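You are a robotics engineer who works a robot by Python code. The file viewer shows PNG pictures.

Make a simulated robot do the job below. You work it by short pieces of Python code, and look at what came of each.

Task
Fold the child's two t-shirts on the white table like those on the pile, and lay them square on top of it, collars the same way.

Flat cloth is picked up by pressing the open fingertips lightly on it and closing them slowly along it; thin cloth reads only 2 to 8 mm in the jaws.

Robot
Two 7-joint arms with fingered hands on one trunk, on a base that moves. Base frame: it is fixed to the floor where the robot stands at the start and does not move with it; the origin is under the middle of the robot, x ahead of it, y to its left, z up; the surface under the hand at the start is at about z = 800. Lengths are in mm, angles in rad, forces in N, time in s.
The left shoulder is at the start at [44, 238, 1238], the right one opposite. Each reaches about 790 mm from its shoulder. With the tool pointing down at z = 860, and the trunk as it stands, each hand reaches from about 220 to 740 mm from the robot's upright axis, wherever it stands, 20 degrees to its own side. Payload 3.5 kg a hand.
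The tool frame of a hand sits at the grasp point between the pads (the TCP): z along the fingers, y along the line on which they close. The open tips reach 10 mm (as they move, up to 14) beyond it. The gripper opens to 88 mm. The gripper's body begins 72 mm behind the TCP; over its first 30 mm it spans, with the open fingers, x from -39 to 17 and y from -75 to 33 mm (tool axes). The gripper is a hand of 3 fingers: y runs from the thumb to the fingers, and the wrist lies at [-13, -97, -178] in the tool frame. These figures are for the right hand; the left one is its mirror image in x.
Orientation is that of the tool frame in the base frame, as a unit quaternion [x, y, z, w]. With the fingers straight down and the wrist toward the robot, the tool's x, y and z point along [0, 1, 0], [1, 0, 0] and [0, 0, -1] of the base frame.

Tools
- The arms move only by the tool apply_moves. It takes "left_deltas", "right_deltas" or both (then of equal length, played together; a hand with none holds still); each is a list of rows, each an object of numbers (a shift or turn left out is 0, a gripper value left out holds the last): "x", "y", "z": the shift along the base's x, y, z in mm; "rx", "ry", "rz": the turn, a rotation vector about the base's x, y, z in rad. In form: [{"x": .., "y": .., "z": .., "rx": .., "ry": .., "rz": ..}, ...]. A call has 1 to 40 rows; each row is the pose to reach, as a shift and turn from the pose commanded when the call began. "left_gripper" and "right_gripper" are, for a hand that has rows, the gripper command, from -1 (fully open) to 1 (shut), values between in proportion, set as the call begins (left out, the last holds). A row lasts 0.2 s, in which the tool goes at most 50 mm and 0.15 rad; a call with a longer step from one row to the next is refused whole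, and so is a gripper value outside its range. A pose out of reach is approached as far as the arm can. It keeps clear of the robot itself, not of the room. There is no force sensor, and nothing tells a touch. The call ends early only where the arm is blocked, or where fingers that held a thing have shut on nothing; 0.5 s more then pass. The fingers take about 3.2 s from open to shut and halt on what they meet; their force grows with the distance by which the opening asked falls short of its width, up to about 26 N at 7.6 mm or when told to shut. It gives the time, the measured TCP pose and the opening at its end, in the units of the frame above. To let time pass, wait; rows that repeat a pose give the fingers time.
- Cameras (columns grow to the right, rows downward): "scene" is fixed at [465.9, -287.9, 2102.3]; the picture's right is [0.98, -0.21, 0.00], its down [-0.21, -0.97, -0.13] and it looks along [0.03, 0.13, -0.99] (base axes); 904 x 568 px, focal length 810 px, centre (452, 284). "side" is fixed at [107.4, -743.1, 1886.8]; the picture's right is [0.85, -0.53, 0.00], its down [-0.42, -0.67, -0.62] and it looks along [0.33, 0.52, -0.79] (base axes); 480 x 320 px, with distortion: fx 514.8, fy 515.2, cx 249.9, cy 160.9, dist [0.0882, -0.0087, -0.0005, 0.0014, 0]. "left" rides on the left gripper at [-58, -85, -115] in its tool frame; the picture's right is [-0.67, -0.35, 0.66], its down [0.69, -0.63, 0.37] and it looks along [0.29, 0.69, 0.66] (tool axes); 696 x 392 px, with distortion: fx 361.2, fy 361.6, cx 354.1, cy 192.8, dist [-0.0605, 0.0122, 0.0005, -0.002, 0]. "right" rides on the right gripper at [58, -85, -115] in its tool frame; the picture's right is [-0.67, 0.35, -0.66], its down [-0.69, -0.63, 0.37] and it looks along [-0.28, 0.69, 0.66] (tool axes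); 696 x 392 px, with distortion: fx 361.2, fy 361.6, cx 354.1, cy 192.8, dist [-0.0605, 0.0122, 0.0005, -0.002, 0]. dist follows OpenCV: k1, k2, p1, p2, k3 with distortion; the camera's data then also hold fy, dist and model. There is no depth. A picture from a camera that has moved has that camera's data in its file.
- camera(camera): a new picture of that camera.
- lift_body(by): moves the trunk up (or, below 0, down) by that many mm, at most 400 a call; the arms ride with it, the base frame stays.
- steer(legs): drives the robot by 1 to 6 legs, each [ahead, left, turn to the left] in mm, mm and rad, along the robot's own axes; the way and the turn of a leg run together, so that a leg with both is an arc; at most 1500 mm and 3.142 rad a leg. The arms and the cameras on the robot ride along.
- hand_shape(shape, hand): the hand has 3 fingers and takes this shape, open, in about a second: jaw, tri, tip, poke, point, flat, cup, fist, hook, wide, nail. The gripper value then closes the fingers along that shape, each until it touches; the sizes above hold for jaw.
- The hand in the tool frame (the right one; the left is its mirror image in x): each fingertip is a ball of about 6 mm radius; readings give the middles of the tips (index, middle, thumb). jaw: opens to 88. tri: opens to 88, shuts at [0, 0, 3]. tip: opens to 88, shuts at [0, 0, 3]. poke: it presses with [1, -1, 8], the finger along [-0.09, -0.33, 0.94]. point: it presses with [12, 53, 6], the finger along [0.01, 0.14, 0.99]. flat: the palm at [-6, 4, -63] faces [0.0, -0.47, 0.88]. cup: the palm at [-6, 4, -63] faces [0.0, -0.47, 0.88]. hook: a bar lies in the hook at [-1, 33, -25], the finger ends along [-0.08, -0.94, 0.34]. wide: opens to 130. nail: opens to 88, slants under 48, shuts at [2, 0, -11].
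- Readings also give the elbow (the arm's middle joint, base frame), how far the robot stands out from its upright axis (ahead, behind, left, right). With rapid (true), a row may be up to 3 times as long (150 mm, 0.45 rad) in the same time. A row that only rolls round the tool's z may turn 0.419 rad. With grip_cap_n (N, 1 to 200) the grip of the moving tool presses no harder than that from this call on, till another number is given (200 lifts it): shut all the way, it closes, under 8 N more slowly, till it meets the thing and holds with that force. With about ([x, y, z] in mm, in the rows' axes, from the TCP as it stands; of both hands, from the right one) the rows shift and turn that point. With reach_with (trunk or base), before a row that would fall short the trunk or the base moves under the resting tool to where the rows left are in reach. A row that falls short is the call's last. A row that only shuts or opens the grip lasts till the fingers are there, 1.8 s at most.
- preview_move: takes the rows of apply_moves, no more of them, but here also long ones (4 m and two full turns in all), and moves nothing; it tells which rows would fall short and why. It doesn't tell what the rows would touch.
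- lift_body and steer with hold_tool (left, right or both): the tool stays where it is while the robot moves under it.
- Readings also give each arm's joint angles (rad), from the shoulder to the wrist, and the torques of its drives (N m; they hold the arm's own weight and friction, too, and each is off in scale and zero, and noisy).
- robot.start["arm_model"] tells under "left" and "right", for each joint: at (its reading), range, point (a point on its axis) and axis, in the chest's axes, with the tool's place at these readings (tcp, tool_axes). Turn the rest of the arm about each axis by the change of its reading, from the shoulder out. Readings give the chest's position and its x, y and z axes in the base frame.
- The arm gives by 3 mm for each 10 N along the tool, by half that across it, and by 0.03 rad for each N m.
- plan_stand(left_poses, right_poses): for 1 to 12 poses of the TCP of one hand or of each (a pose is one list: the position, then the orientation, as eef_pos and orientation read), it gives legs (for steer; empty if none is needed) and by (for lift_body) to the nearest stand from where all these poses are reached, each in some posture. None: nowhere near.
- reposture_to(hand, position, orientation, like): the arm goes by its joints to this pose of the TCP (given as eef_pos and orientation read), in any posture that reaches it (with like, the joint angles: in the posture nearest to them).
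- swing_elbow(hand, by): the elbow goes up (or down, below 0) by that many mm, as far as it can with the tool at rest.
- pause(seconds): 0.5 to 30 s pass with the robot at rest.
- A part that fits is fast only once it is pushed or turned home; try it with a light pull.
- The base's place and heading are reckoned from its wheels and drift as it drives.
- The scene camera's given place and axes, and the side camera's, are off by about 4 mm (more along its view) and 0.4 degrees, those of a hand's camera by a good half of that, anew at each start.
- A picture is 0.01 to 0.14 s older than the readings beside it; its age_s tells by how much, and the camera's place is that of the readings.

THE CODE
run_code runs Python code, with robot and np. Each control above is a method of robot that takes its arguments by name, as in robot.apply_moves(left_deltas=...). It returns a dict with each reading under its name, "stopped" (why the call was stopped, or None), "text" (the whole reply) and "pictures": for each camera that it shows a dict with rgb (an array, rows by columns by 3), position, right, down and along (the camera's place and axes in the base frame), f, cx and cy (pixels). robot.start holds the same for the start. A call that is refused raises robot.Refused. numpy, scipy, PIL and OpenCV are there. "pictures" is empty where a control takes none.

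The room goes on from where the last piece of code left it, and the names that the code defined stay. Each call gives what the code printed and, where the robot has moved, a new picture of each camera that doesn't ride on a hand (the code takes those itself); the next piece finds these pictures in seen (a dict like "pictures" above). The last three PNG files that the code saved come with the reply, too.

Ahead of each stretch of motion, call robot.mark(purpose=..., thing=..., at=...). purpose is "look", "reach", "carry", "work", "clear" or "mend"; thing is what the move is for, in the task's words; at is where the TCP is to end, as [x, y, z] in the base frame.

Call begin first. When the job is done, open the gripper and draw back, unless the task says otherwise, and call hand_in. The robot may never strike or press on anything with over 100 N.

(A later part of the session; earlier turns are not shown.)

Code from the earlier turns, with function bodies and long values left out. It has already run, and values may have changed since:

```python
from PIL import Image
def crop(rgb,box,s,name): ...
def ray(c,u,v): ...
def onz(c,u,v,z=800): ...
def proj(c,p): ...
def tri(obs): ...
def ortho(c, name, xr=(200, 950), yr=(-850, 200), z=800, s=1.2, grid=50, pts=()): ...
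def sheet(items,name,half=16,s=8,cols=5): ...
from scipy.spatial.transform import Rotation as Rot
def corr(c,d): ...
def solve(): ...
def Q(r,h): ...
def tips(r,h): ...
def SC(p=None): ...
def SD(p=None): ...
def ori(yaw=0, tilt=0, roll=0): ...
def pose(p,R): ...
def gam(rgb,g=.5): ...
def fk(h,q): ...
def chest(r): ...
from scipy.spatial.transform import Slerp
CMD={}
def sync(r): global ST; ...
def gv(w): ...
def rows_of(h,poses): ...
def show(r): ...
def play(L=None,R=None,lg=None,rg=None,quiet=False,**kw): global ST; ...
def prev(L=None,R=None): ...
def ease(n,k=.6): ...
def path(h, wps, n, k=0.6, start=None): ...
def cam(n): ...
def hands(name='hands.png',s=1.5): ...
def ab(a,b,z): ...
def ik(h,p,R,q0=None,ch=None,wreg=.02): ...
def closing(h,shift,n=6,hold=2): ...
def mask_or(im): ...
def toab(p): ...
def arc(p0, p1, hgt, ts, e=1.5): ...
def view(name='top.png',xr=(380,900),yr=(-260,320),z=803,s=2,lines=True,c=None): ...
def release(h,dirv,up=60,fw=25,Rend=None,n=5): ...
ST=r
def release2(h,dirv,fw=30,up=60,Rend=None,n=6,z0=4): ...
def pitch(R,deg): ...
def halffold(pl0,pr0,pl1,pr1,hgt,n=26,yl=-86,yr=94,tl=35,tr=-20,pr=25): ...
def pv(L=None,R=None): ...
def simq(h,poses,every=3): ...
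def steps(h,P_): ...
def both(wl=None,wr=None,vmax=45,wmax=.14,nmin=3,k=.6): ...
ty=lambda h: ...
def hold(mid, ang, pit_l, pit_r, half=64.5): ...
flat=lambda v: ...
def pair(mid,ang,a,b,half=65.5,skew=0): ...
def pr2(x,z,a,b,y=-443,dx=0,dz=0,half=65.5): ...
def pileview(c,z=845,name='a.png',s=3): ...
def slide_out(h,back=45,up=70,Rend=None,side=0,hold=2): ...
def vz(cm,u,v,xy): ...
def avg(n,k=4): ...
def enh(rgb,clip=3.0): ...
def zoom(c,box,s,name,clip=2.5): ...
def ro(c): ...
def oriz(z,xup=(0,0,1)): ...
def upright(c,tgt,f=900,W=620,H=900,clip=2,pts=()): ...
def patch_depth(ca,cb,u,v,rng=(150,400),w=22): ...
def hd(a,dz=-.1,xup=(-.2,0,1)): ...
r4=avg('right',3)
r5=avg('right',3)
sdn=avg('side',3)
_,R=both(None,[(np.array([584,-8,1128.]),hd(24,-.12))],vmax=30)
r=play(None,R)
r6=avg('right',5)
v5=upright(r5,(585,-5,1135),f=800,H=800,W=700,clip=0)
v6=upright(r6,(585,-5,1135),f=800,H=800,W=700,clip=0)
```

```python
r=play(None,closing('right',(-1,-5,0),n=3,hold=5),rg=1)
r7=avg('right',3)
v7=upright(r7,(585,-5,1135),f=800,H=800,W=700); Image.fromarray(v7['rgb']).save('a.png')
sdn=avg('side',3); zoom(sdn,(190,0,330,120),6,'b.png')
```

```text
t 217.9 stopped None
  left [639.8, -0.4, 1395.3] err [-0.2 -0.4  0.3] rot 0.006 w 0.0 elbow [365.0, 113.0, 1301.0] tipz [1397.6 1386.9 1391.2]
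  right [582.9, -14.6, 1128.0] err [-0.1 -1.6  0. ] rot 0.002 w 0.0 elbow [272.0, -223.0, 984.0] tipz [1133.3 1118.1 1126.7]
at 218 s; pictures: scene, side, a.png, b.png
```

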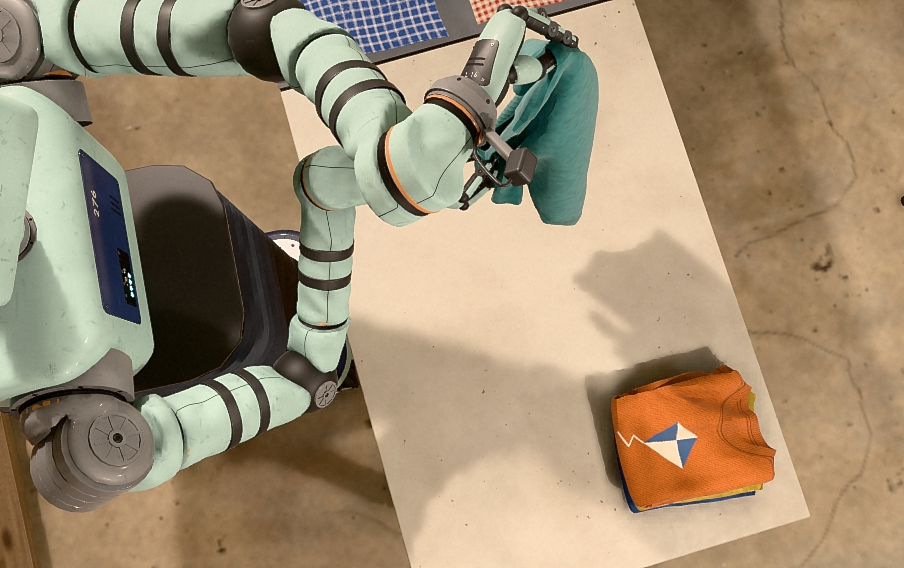

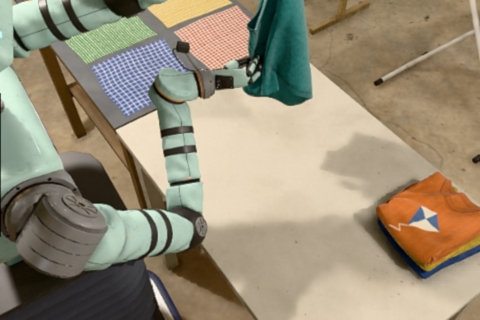

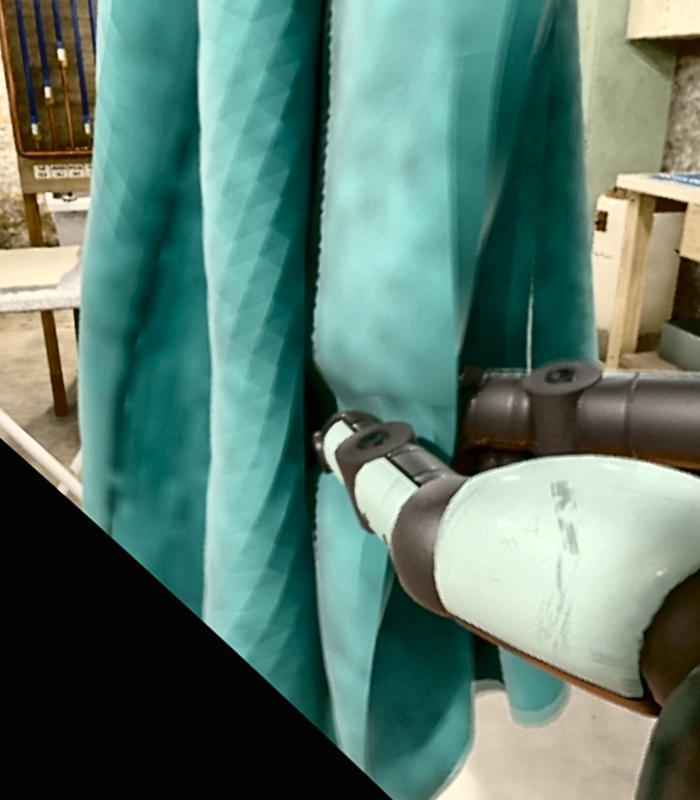

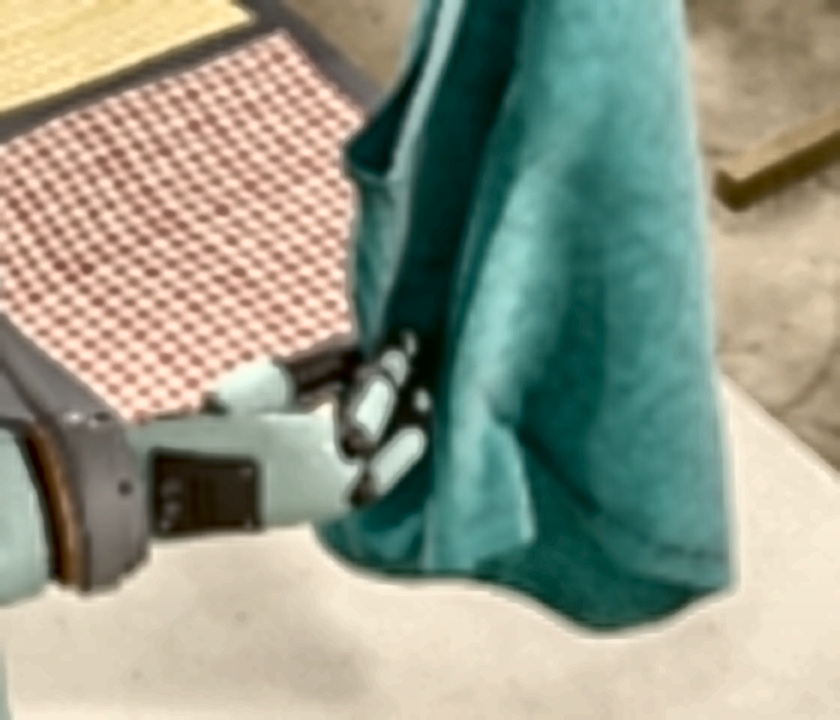

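```python
def spread(pl,Rl,pr,Rr,n):
    l0,Rl0=CMD['left']; r0,Rr0=CMD['right']; t=ease(n,.6)
    m0,m1=(l0+r0)/2,(pl+pr)/2; d0,d1=l0-r0,pl-pr
    n0,n1=np.linalg.norm(d0),np.linalg.norm(d1); ax=np.cross(d0,d1); an=np.arctan2(np.linalg.norm(ax),d0@d1); ax/=np.linalg.norm(ax)+1e-9
    sl=Slerp([0,1],Rot.from_quat([Rl0.as_quat(),Rl.as_quat()])); sr=Slerp([0,1],Rot.from_quat([Rr0.as_quat(),Rr.as_quat()]))
    L=[];R=[]
    for s in np.clip(t,0,1):
        d=Rot.from_rotvec(ax*an*s).apply(d0/n0)*(n0+(n1-n0)*s); m=m0+(m1-m0)*s
        L.append((m+d/2,sl(s))); R.append((m-d/2,sr(s)))
    return L,R
L,R=spread(np.array([690,120,1300.]),ori(0,52),np.array([690,-160,1300.]),ori(0,52),17)
print(steps('left',L),steps('right',R),pv(L,R)); simq('left',L,4); simq('right',R,4)
```

```text
(np.float64(14.246152470090438), 0.09348591628911569) (np.float64(21.22649486683462), 0.11470510693280578) every row is in reach
left 3 [ 1.83  0.35 -0.77  1.2   0.98 -2.52  2.77] 0.0 [ 380.  172. 1297.]
left 7 [ 1.75  0.66 -0.92  1.5   0.92 -2.12  2.37] 0.0 [ 377.  267. 1294.]
left 11 [ 1.67  0.91 -1.03  1.68  0.78 -1.66  2.  ] 0.0 [ 354.  339. 1286.]
left 15 [ 1.62  1.01 -1.11  1.73  0.68 -1.35  1.77] 0.0 [ 339.  368. 1281.]
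left 16 [ 1.62  1.02 -1.12  1.73  0.67 -1.31  1.74] 0.0 [ 338.  370. 1280.]
right 3 [ 0.82  0.19 -0.7   1.88 -0.16 -1.76  2.7 ] 0.0 [ 293. -271. 1000.]
right 7 [ 0.96  0.47 -0.66  1.95  0.12 -1.7   2.31] 0.0 [ 324. -343. 1055.]
right 11 [ 1.18  0.72 -0.69  1.87  0.41 -1.55  1.89] 0.0 [ 344. -392. 1144.]
right 15 [ 1.38  0.81 -0.76  1.72  0.58 -1.41  1.55] 0.0 [ 352. -397. 1207.]
right 16 [ 1.41  0.82 -0.77  1.69  0.6  -1.39  1.5 ] 0.0 [ 353. -396. 1215.]
at 219 s; pictures: scene, side
```

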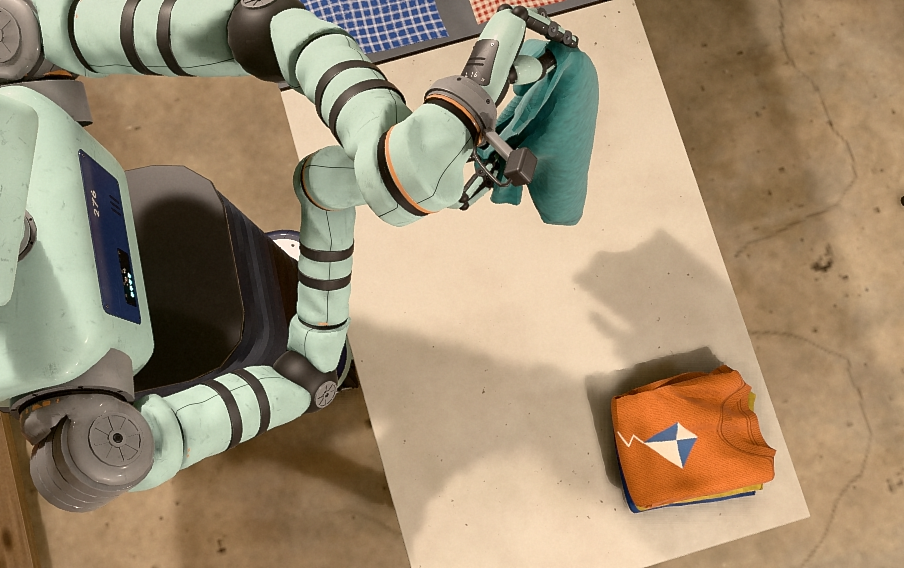

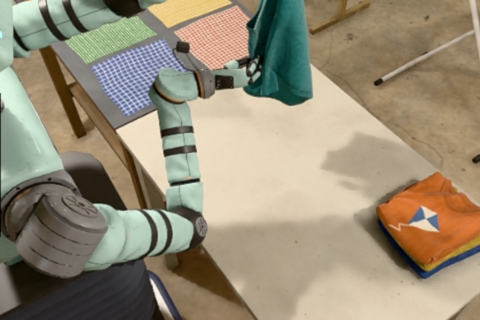

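```python
robot.mark(purpose='work',thing='teal t-shirt',at=[720,-160,1290])
L,R=spread(np.array([720,120,1290.]),ori(0,54),np.array([720,-160,1290.]),ori(0,54),16)
r=play(L,R)
robot.pause(seconds=0.8)
sdn=avg('side',3); zoom(sdn,(190,0,410,190),4,'b.png')
la=cam('left'); ra=cam('right')
vl=upright(la,(720,-20,1120),f=420,H=800,W=600); vr=upright(ra,(720,-20,1120),f=420,H=800,W=600)
Image.fromarray(np.hstack([vl['rgb'],vr['rgb']])).save('a.png')
```

```text
t 223.4 stopped None
  left [719.6, 118.7, 1289.8] err [-0.4 -1.3 -0.2] rot 0.003 w 0.0 elbow [346.0, 359.0, 1269.0] tipz [1288.  1286.8 1284.7]
  right [720.2, -161.3, 1289.6] err [ 0.2 -1.3 -0.4] rot 0.002 w 0.0 elbow [354.0, -393.0, 1222.0] tipz [1288.8 1285.8 1281.8]
at 225 s; pictures: scene, side, b.png, a.png
```

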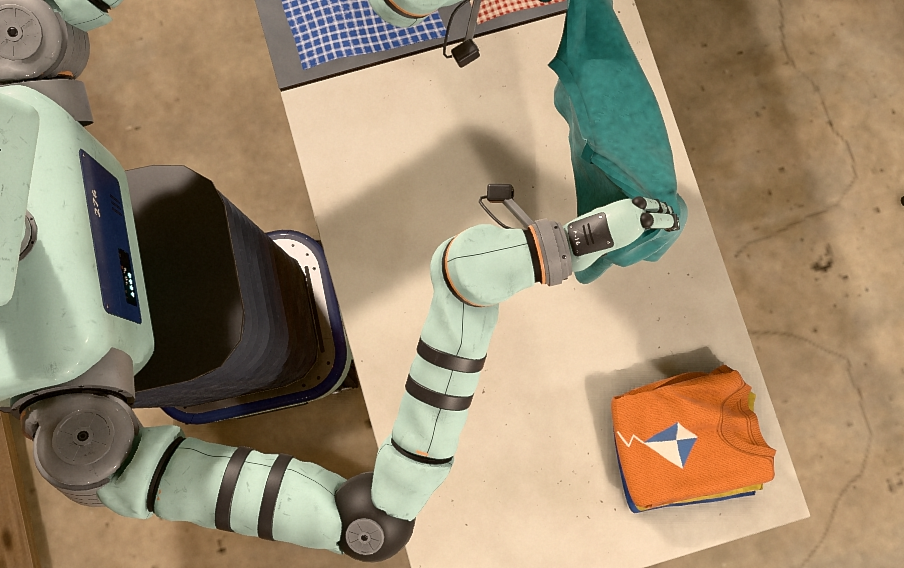

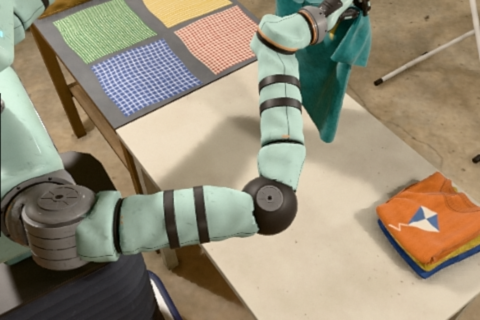

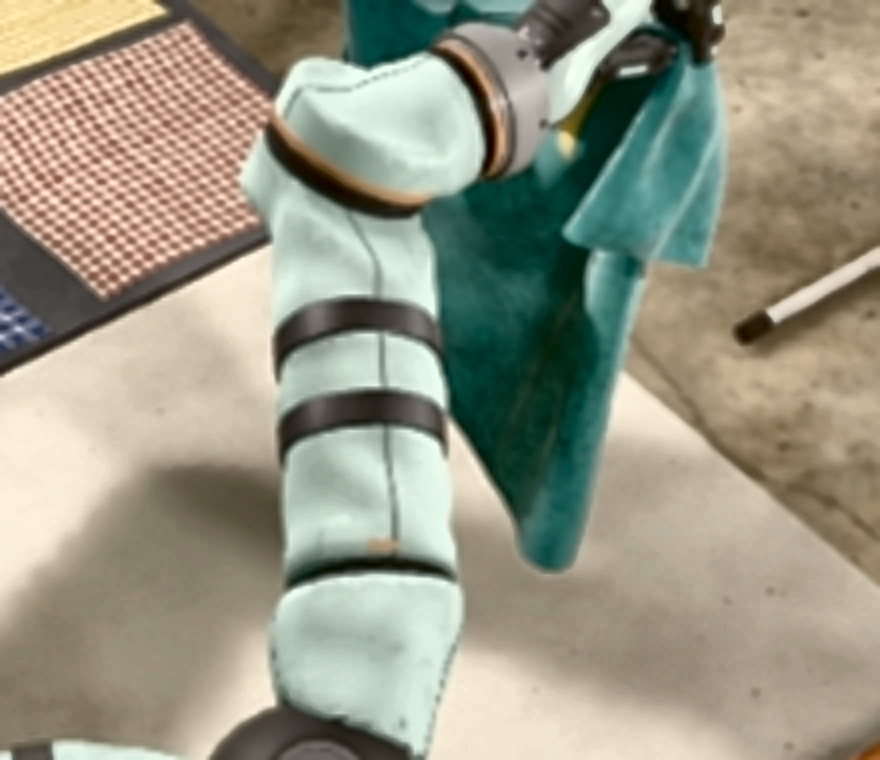

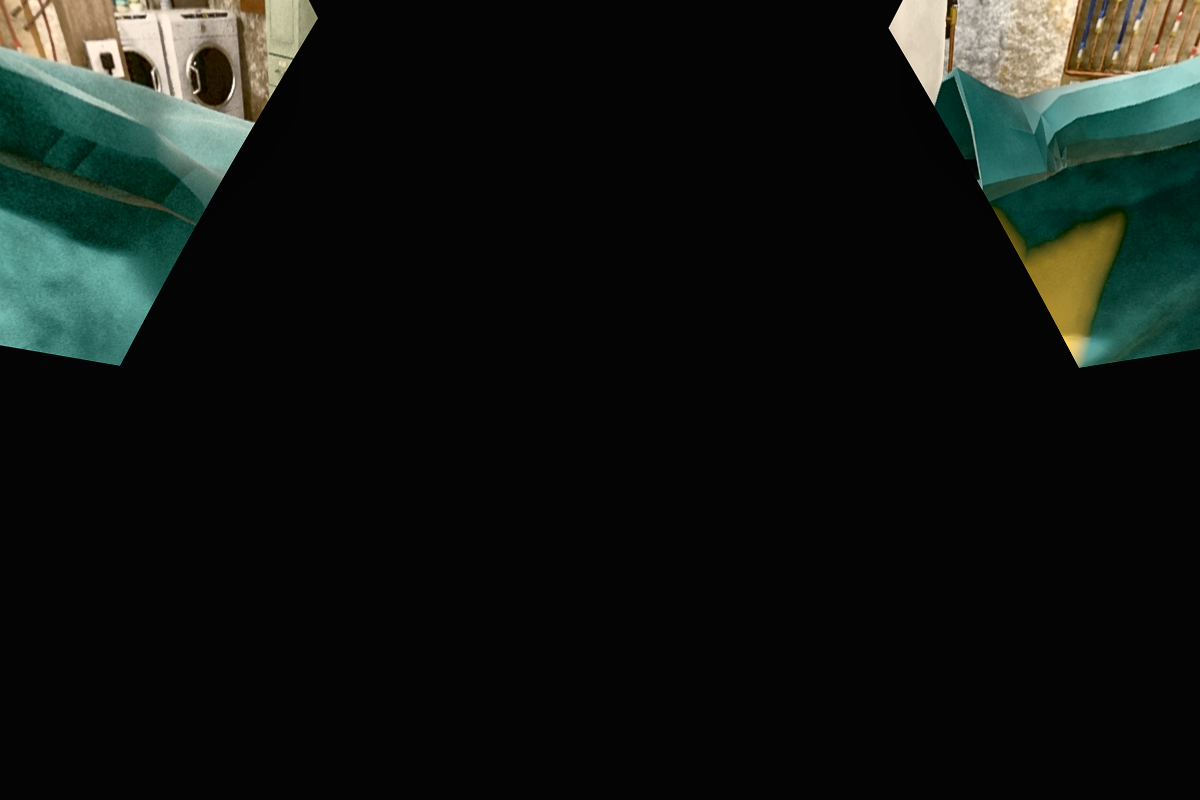

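```python
c=avg('scene',3); zoom(c,(500,0,740,320),3,'c.png')
Image.fromarray(np.vstack([enh(gam(la['rgb'],.75),2),enh(gam(ra['rgb'],.75),2)])).save('a.png')
print(tri([(c,580,281),(sdn,190+545/4,572/4)]))
print(ST['left_joint torques'],ST['right_joint torques'])
```

```text
(array([ 684.42690786, -164.87290286,  929.61993997]), [array([0., 0.]), array([ 0., -0.])])
[15.35, 4.52, 4.83, -0.59, -0.51, -0.04, 0.19] [9.95, 5.13, 7.88, -0.44, -0.39, -0.06, 0.0]
at 225 s; pictures: c.png, a.png
```

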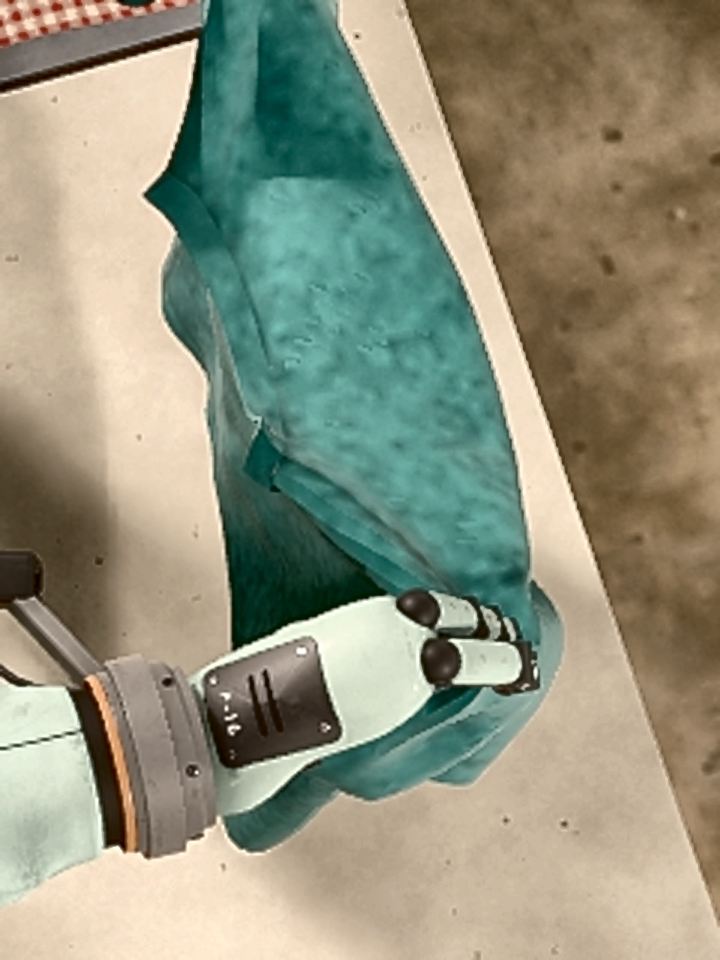

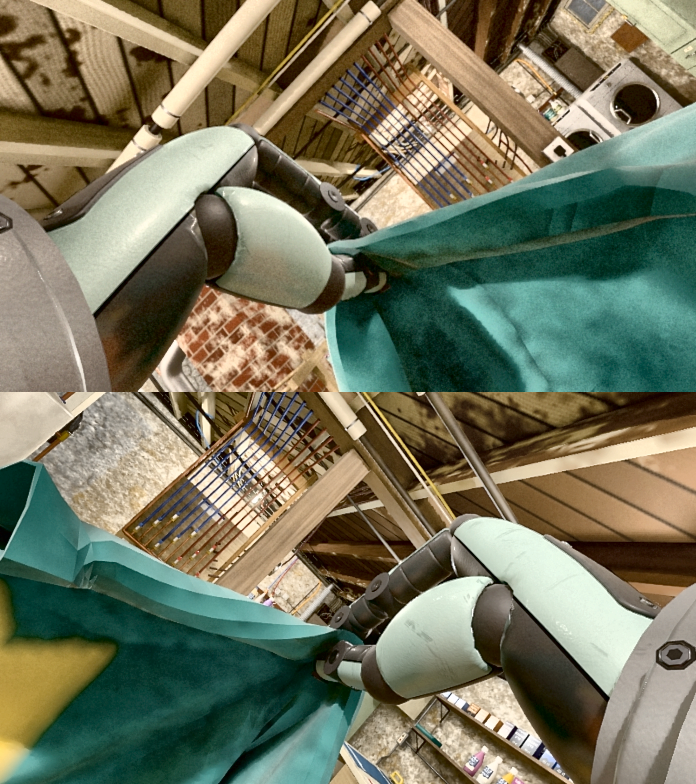

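```python
W=[(810,1215,56),(815,1168,54),(750,1120,50),(640,1025,44),(520,918,36),(440,848,30),(405,822,28)]
wl=[(np.array([x,121,z*1.]),ori(0,t)) for x,z,t in W]; wr=[(np.array([x,-161,z*1.]),ori(0,t)) for x,z,t in W]
L,R=both(wl,wr,vmax=34)
print(len(L),pv(L,R)); simq('left',L,4); simq('right',R,4)
```

```text
30 every row is in reach
left 3 [ 1.58  0.83 -1.18  1.33  0.37 -0.98  1.72] 0.0 [ 366.  326. 1250.]
left 7 [ 1.49  0.7  -1.21  1.11  0.13 -0.83  1.82] 0.0 [ 378.  299. 1211.]
left 11 [ 1.3   0.83 -1.18  1.52  0.2  -1.11  1.9 ] 0.0 [ 353.  349. 1174.]
left 15 [ 1.08  0.9  -1.18  1.87  0.2  -1.38  2.01] 0.0 [ 319.  385. 1129.]
left 19 [ 0.86  0.9  -1.23  2.07  0.14 -1.57  2.11] 0.0 [ 282.  402. 1082.]
left 23 [ 0.69  0.88 -1.31  2.15  0.05 -1.67  2.18] 0.0 [ 244.  408. 1044.]
left 27 [ 0.56  0.85 -1.39  2.17 -0.04 -1.71  2.23] 0.0 [ 215.  408. 1019.]
left 29 [ 0.52  0.85 -1.41  2.17 -0.07 -1.73  2.25] 0.0 [ 204.  408. 1012.]
right 3 [ 1.47  0.7  -0.94  1.28  0.32 -0.99  1.52] 0.0 [ 369. -359. 1214.]
right 7 [ 1.4   0.58 -0.98  1.05  0.07 -0.8   1.63] 0.0 [ 375. -332. 1182.]
right 11 [ 1.18  0.69 -0.94  1.48  0.14 -1.08  1.68] 0.0 [ 346. -382. 1131.]
right 15 [ 0.92  0.75 -0.94  1.83  0.13 -1.33  1.77] 0.0 [ 301. -417. 1076.]
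right 19 [ 0.69  0.76 -1.    2.04  0.06 -1.48  1.84] 0.0 [ 249. -434. 1030.]
right 23 [ 0.5   0.76 -1.09  2.12 -0.05 -1.54  1.91] 0.0 [ 201. -442.  999.]
right 27 [ 0.38  0.75 -1.17  2.14 -0.15 -1.56  1.97] 0.0 [ 165. -444.  982.]
right 29 [ 0.34  0.75 -1.2   2.14 -0.19 -1.57  1.99] 0.0 [ 153. -445.  978.]
at 225 s; pictures: scene, side
```

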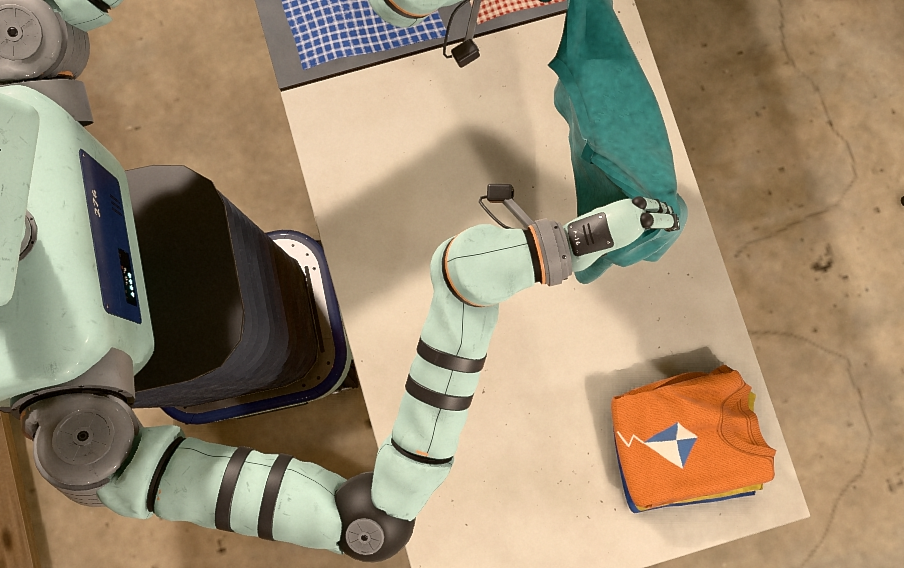

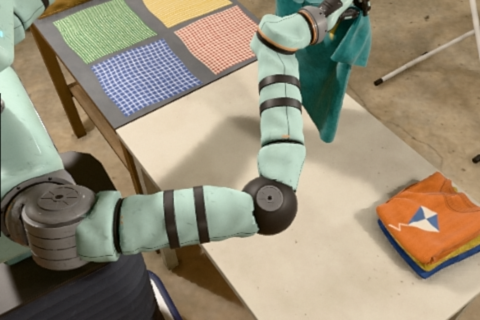

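```python
robot.mark(purpose='work',thing='teal t-shirt',at=[405,-161,822])
W=[(810,1215,56),(815,1168,54),(750,1120,50),(640,1025,44),(520,918,36),(440,848,30)]
wl=[(np.array([x,121,z*1.]),ori(0,t)) for x,z,t in W]; wr=[(np.array([x,-161,z*1.]),ori(0,t)) for x,z,t in W]
L,R=both(wl,wr,vmax=34)
r=play(L,R)
c=avg('scene',3); im=ortho(c,None,xr=(280,900),yr=(-340,300),z=805,s=1.6); Image.fromarray(enh(gam(im,.8),2)).save('a.png')
sdn=avg('side',3); zoom(sdn,(100,60,400,260),3,'b.png')
```

```text
t 230.9 stopped None
  left [439.2, 119.6, 849.0] err [-0.8 -1.4  1. ] rot 0.003 w 0.0 elbow [224.0, 407.0, 1028.1] tipz [846.8 846.  844.9]
  right [438.8, -161.8, 847.9] err [-1.2 -0.8 -0.1] rot 0.007 w 0.0 elbow [172.0, -446.0, 987.0] tipz [846.3 843.5 841.5]
at 231 s; pictures: scene, side, a.png, b.png
```

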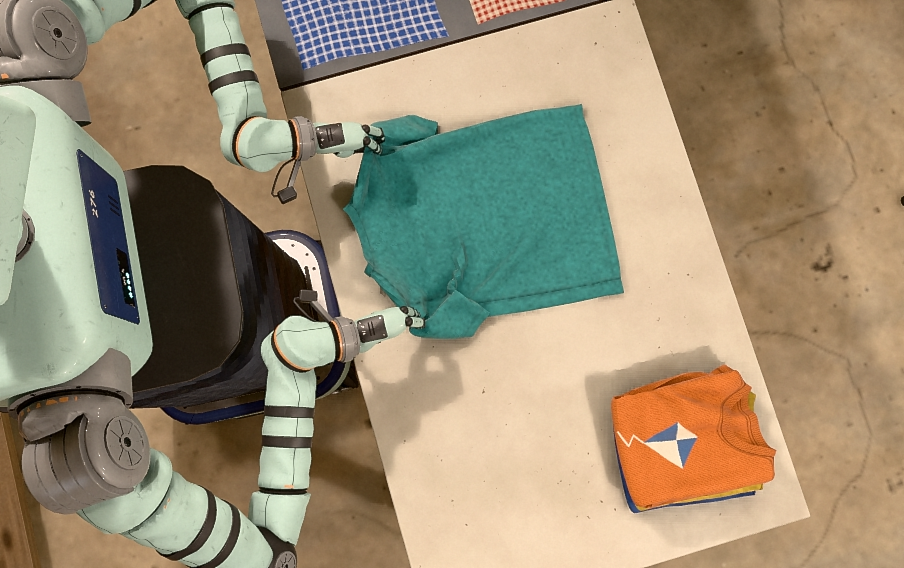

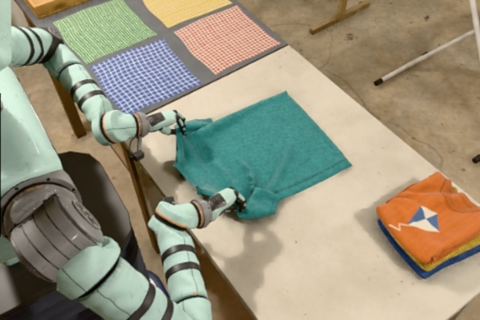

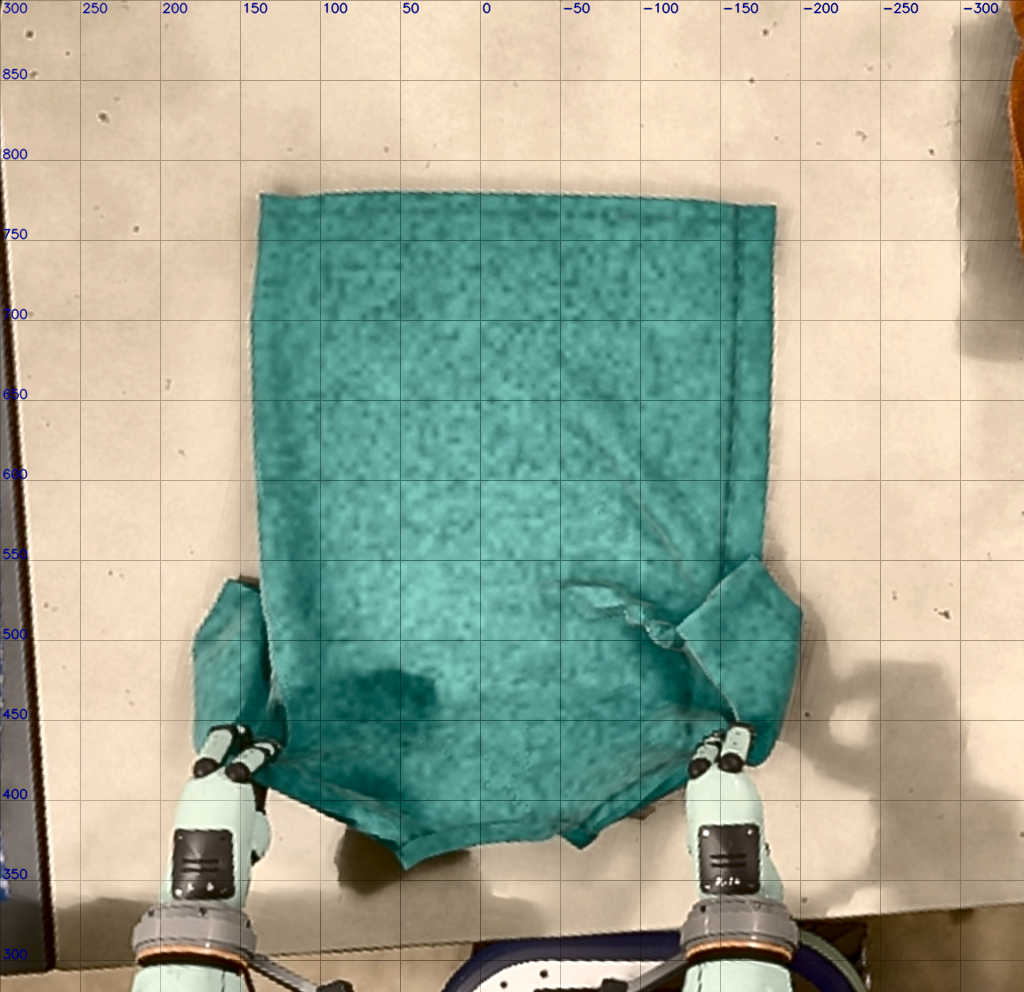

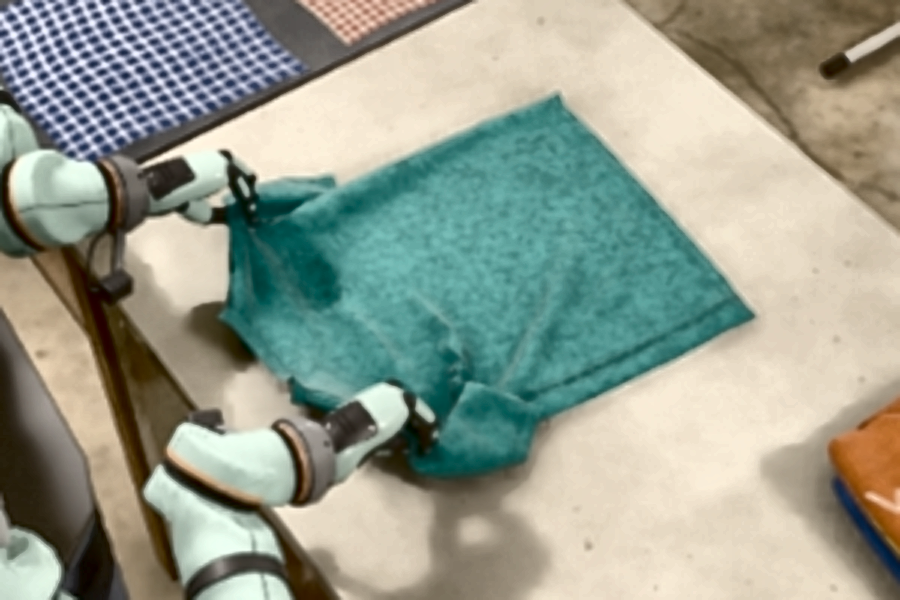

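```python
zoom(c,(390,220,520,350),7,'a.png')
la=avg('left',2); ra=avg('right',2)
Image.fromarray(np.vstack([enh(gam(la['rgb'],.75),2),enh(gam(ra['rgb'],.75),2)])).resize((1044,1176),Image.BICUBIC).save('c.png')
zoom(sdn,(200,150,310,235),8,'b.png')
```

```text
at 231 s; pictures: a.png, c.png, b.png
```

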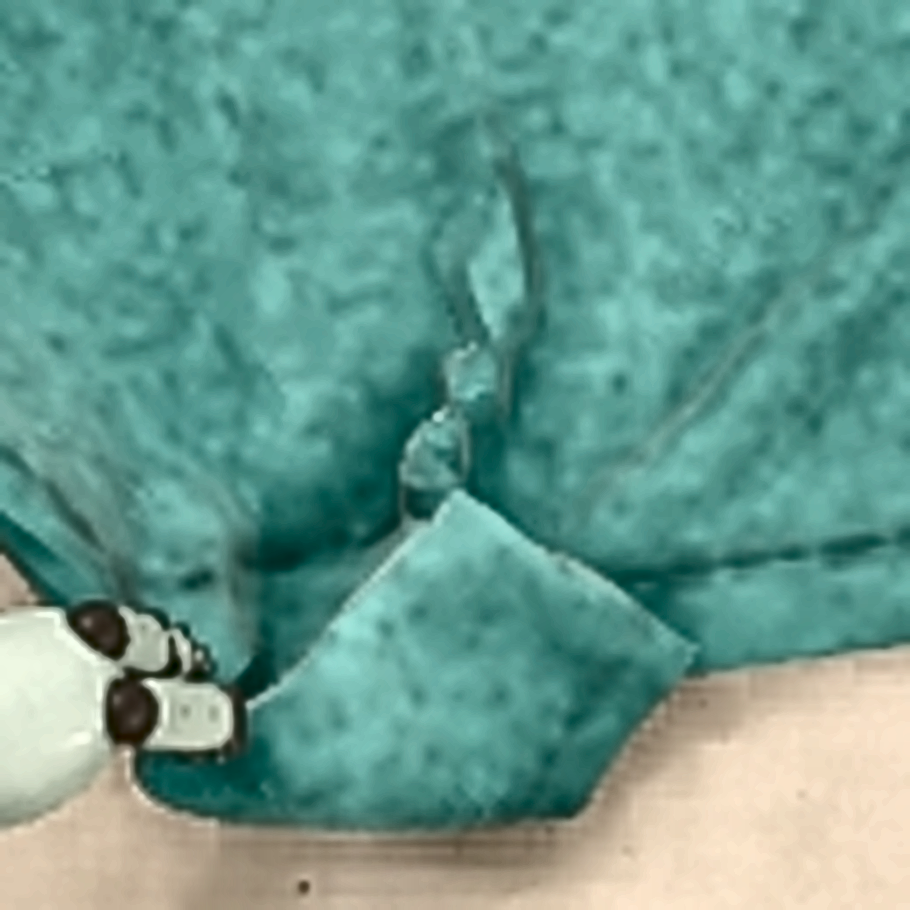

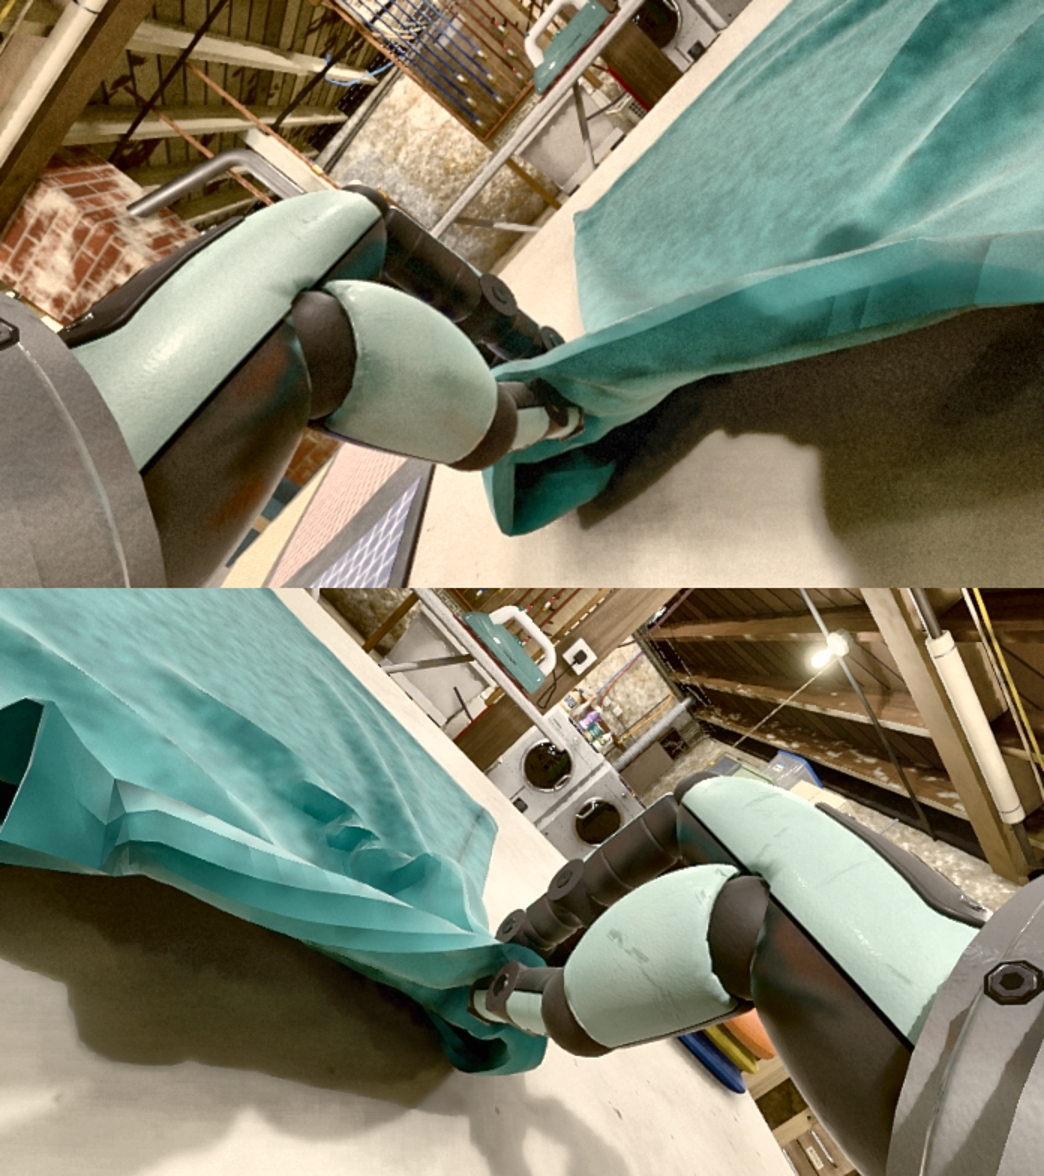

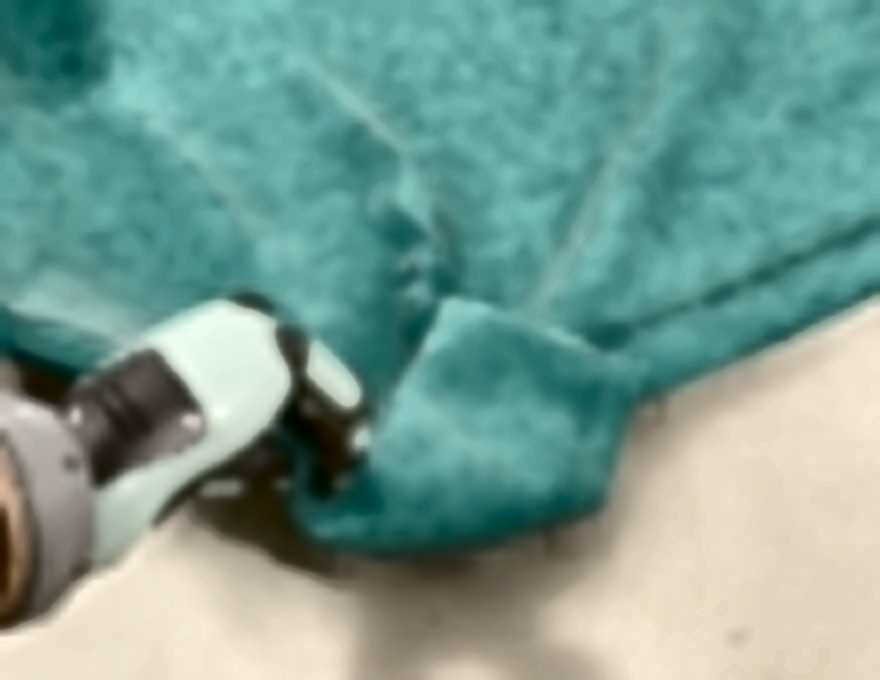

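```python
L,R=both([(np.array([418,125,819.]),ori(0,24))],[(np.array([418,-165,819.]),ori(0,24))],vmax=20)
r=play(L,R,quiet=True)
robot.mark(purpose='clear',thing='teal t-shirt',at=[385,-205,900])
def so(h,s):
    p,R_=CMD[h]; rows=[(p+[0,0,1.5],R_),(p+[0,0,3],R_),(p+[-4,0,4],R_)]
    return rows+path(h,[(p+[-30,s*12,8],R_),(p+[-42,s*32,40],ori(0,18)),(p+[-30,s*45,85],ori(0,10))],8,start=rows[-1])
L,R=so('left',1),so('right',-1); print(pv(L,R),steps('left',L))
r=play(L,R,lg=gv(36),rg=gv(36))
def top(xr=(300,830),yr=(-320,290),s=1.7,name='a.png',z=805,pts=()):
    global c
    c=avg('scene',3); im=ortho(c,None,xr=xr,yr=yr,z=z,s=s,pts=pts); Image.fromarray(enh(gam(im,.8),2)).save(name)
top()
sdn=avg('side',3); zoom(sdn,(130,70,380,250),4,'b.png')
```

```text
every row is in reach (np.float64(21.371166365999564), 0.05316570184894053)
t 235.6 stopped None
  left [387.7, 168.8, 904.8] err [-0.3 -1.2  0.8] rot 0.004 w 36.9 elbow [174.0, 455.0, 1053.0] tipz [906.2 905.8 898.9]
  right [387.1, -211.5, 904.1] err [-0.9 -1.5  0.1] rot 0.006 w 36.4 elbow [167.0, -494.9, 1036.0] tipz [905.  905.3 897.4]
at 236 s; pictures: scene, side, a.png, b.png
```

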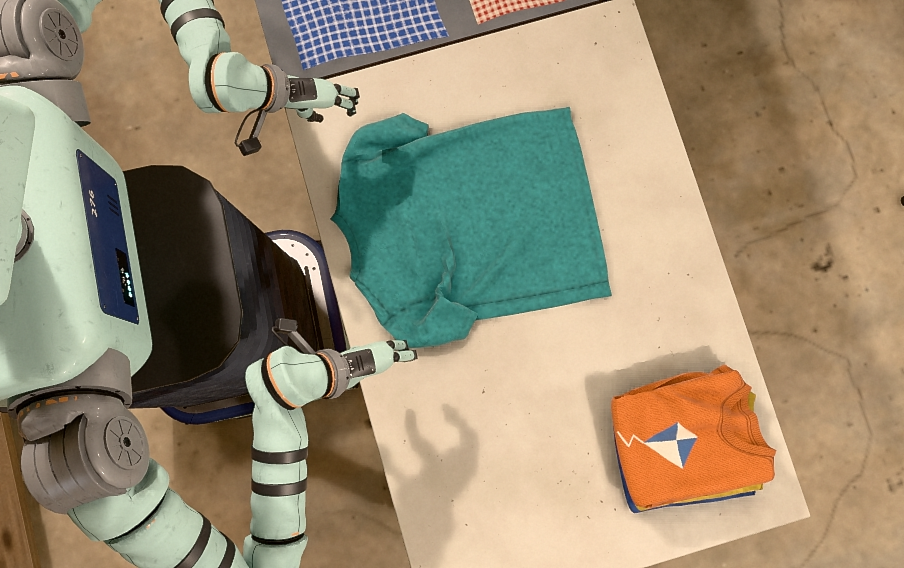

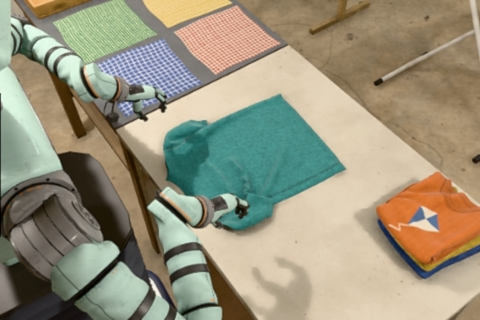

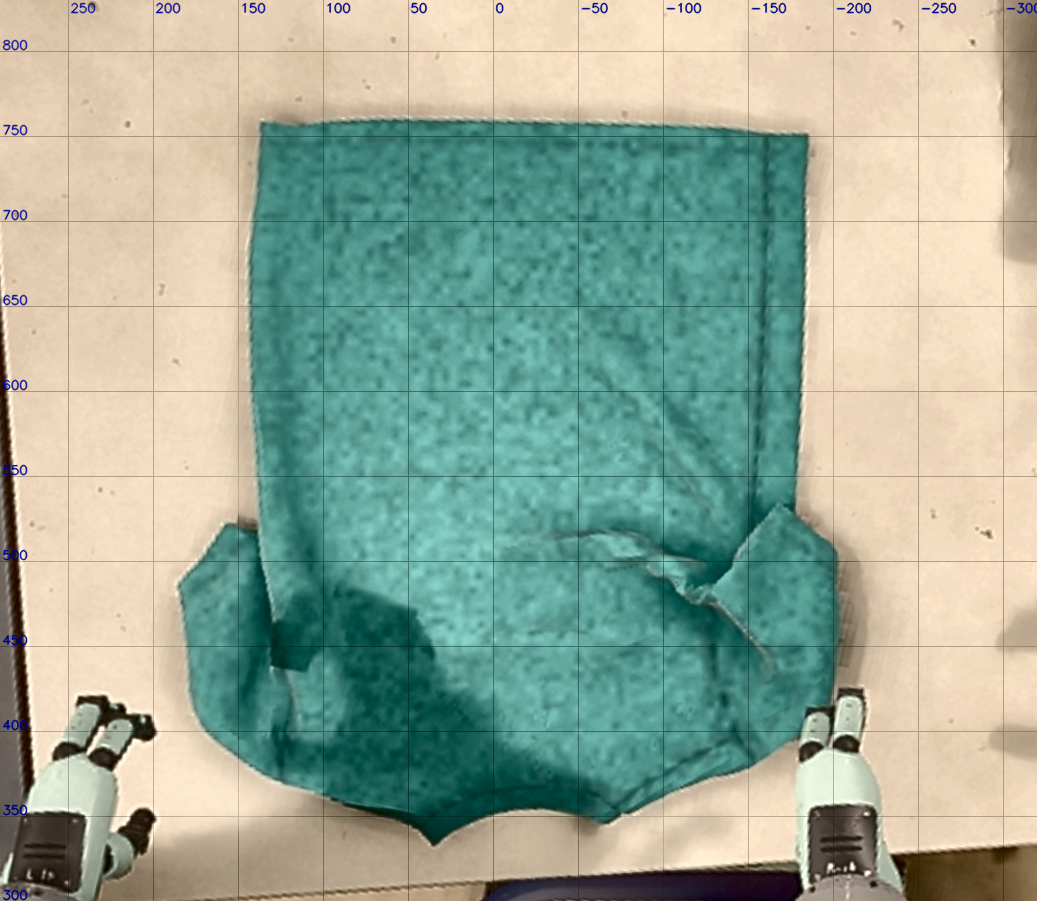

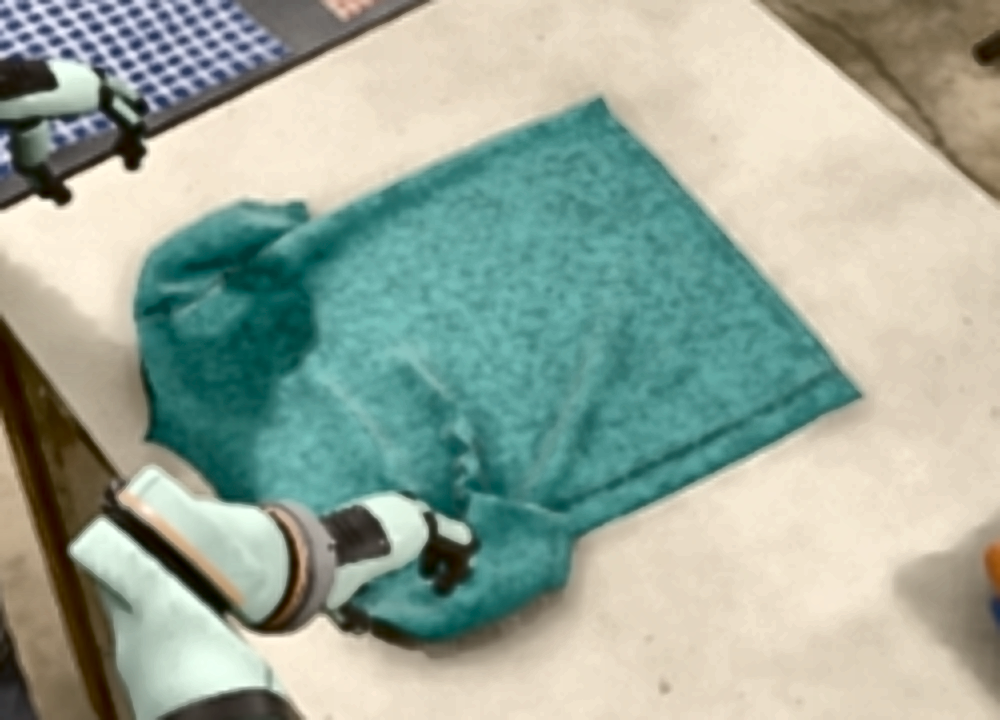

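```python
la=avg('left',3); ra=avg('right',3)
a=ortho(la,None,xr=(340,580),yr=(40,260),z=808,s=3); b=ortho(ra,None,xr=(340,580),yr=(-270,-50),z=812,s=3)
Image.fromarray(enh(gam(np.hstack([a,b]),.8),2)).save('a.png')
Image.fromarray(np.vstack([enh(gam(la['rgb'],.75),2),enh(gam(ra['rgb'],.75),2)])).resize((1044,1176),Image.BICUBIC).save('c.png')
```

```text
at 236 s; pictures: a.png, c.png
```

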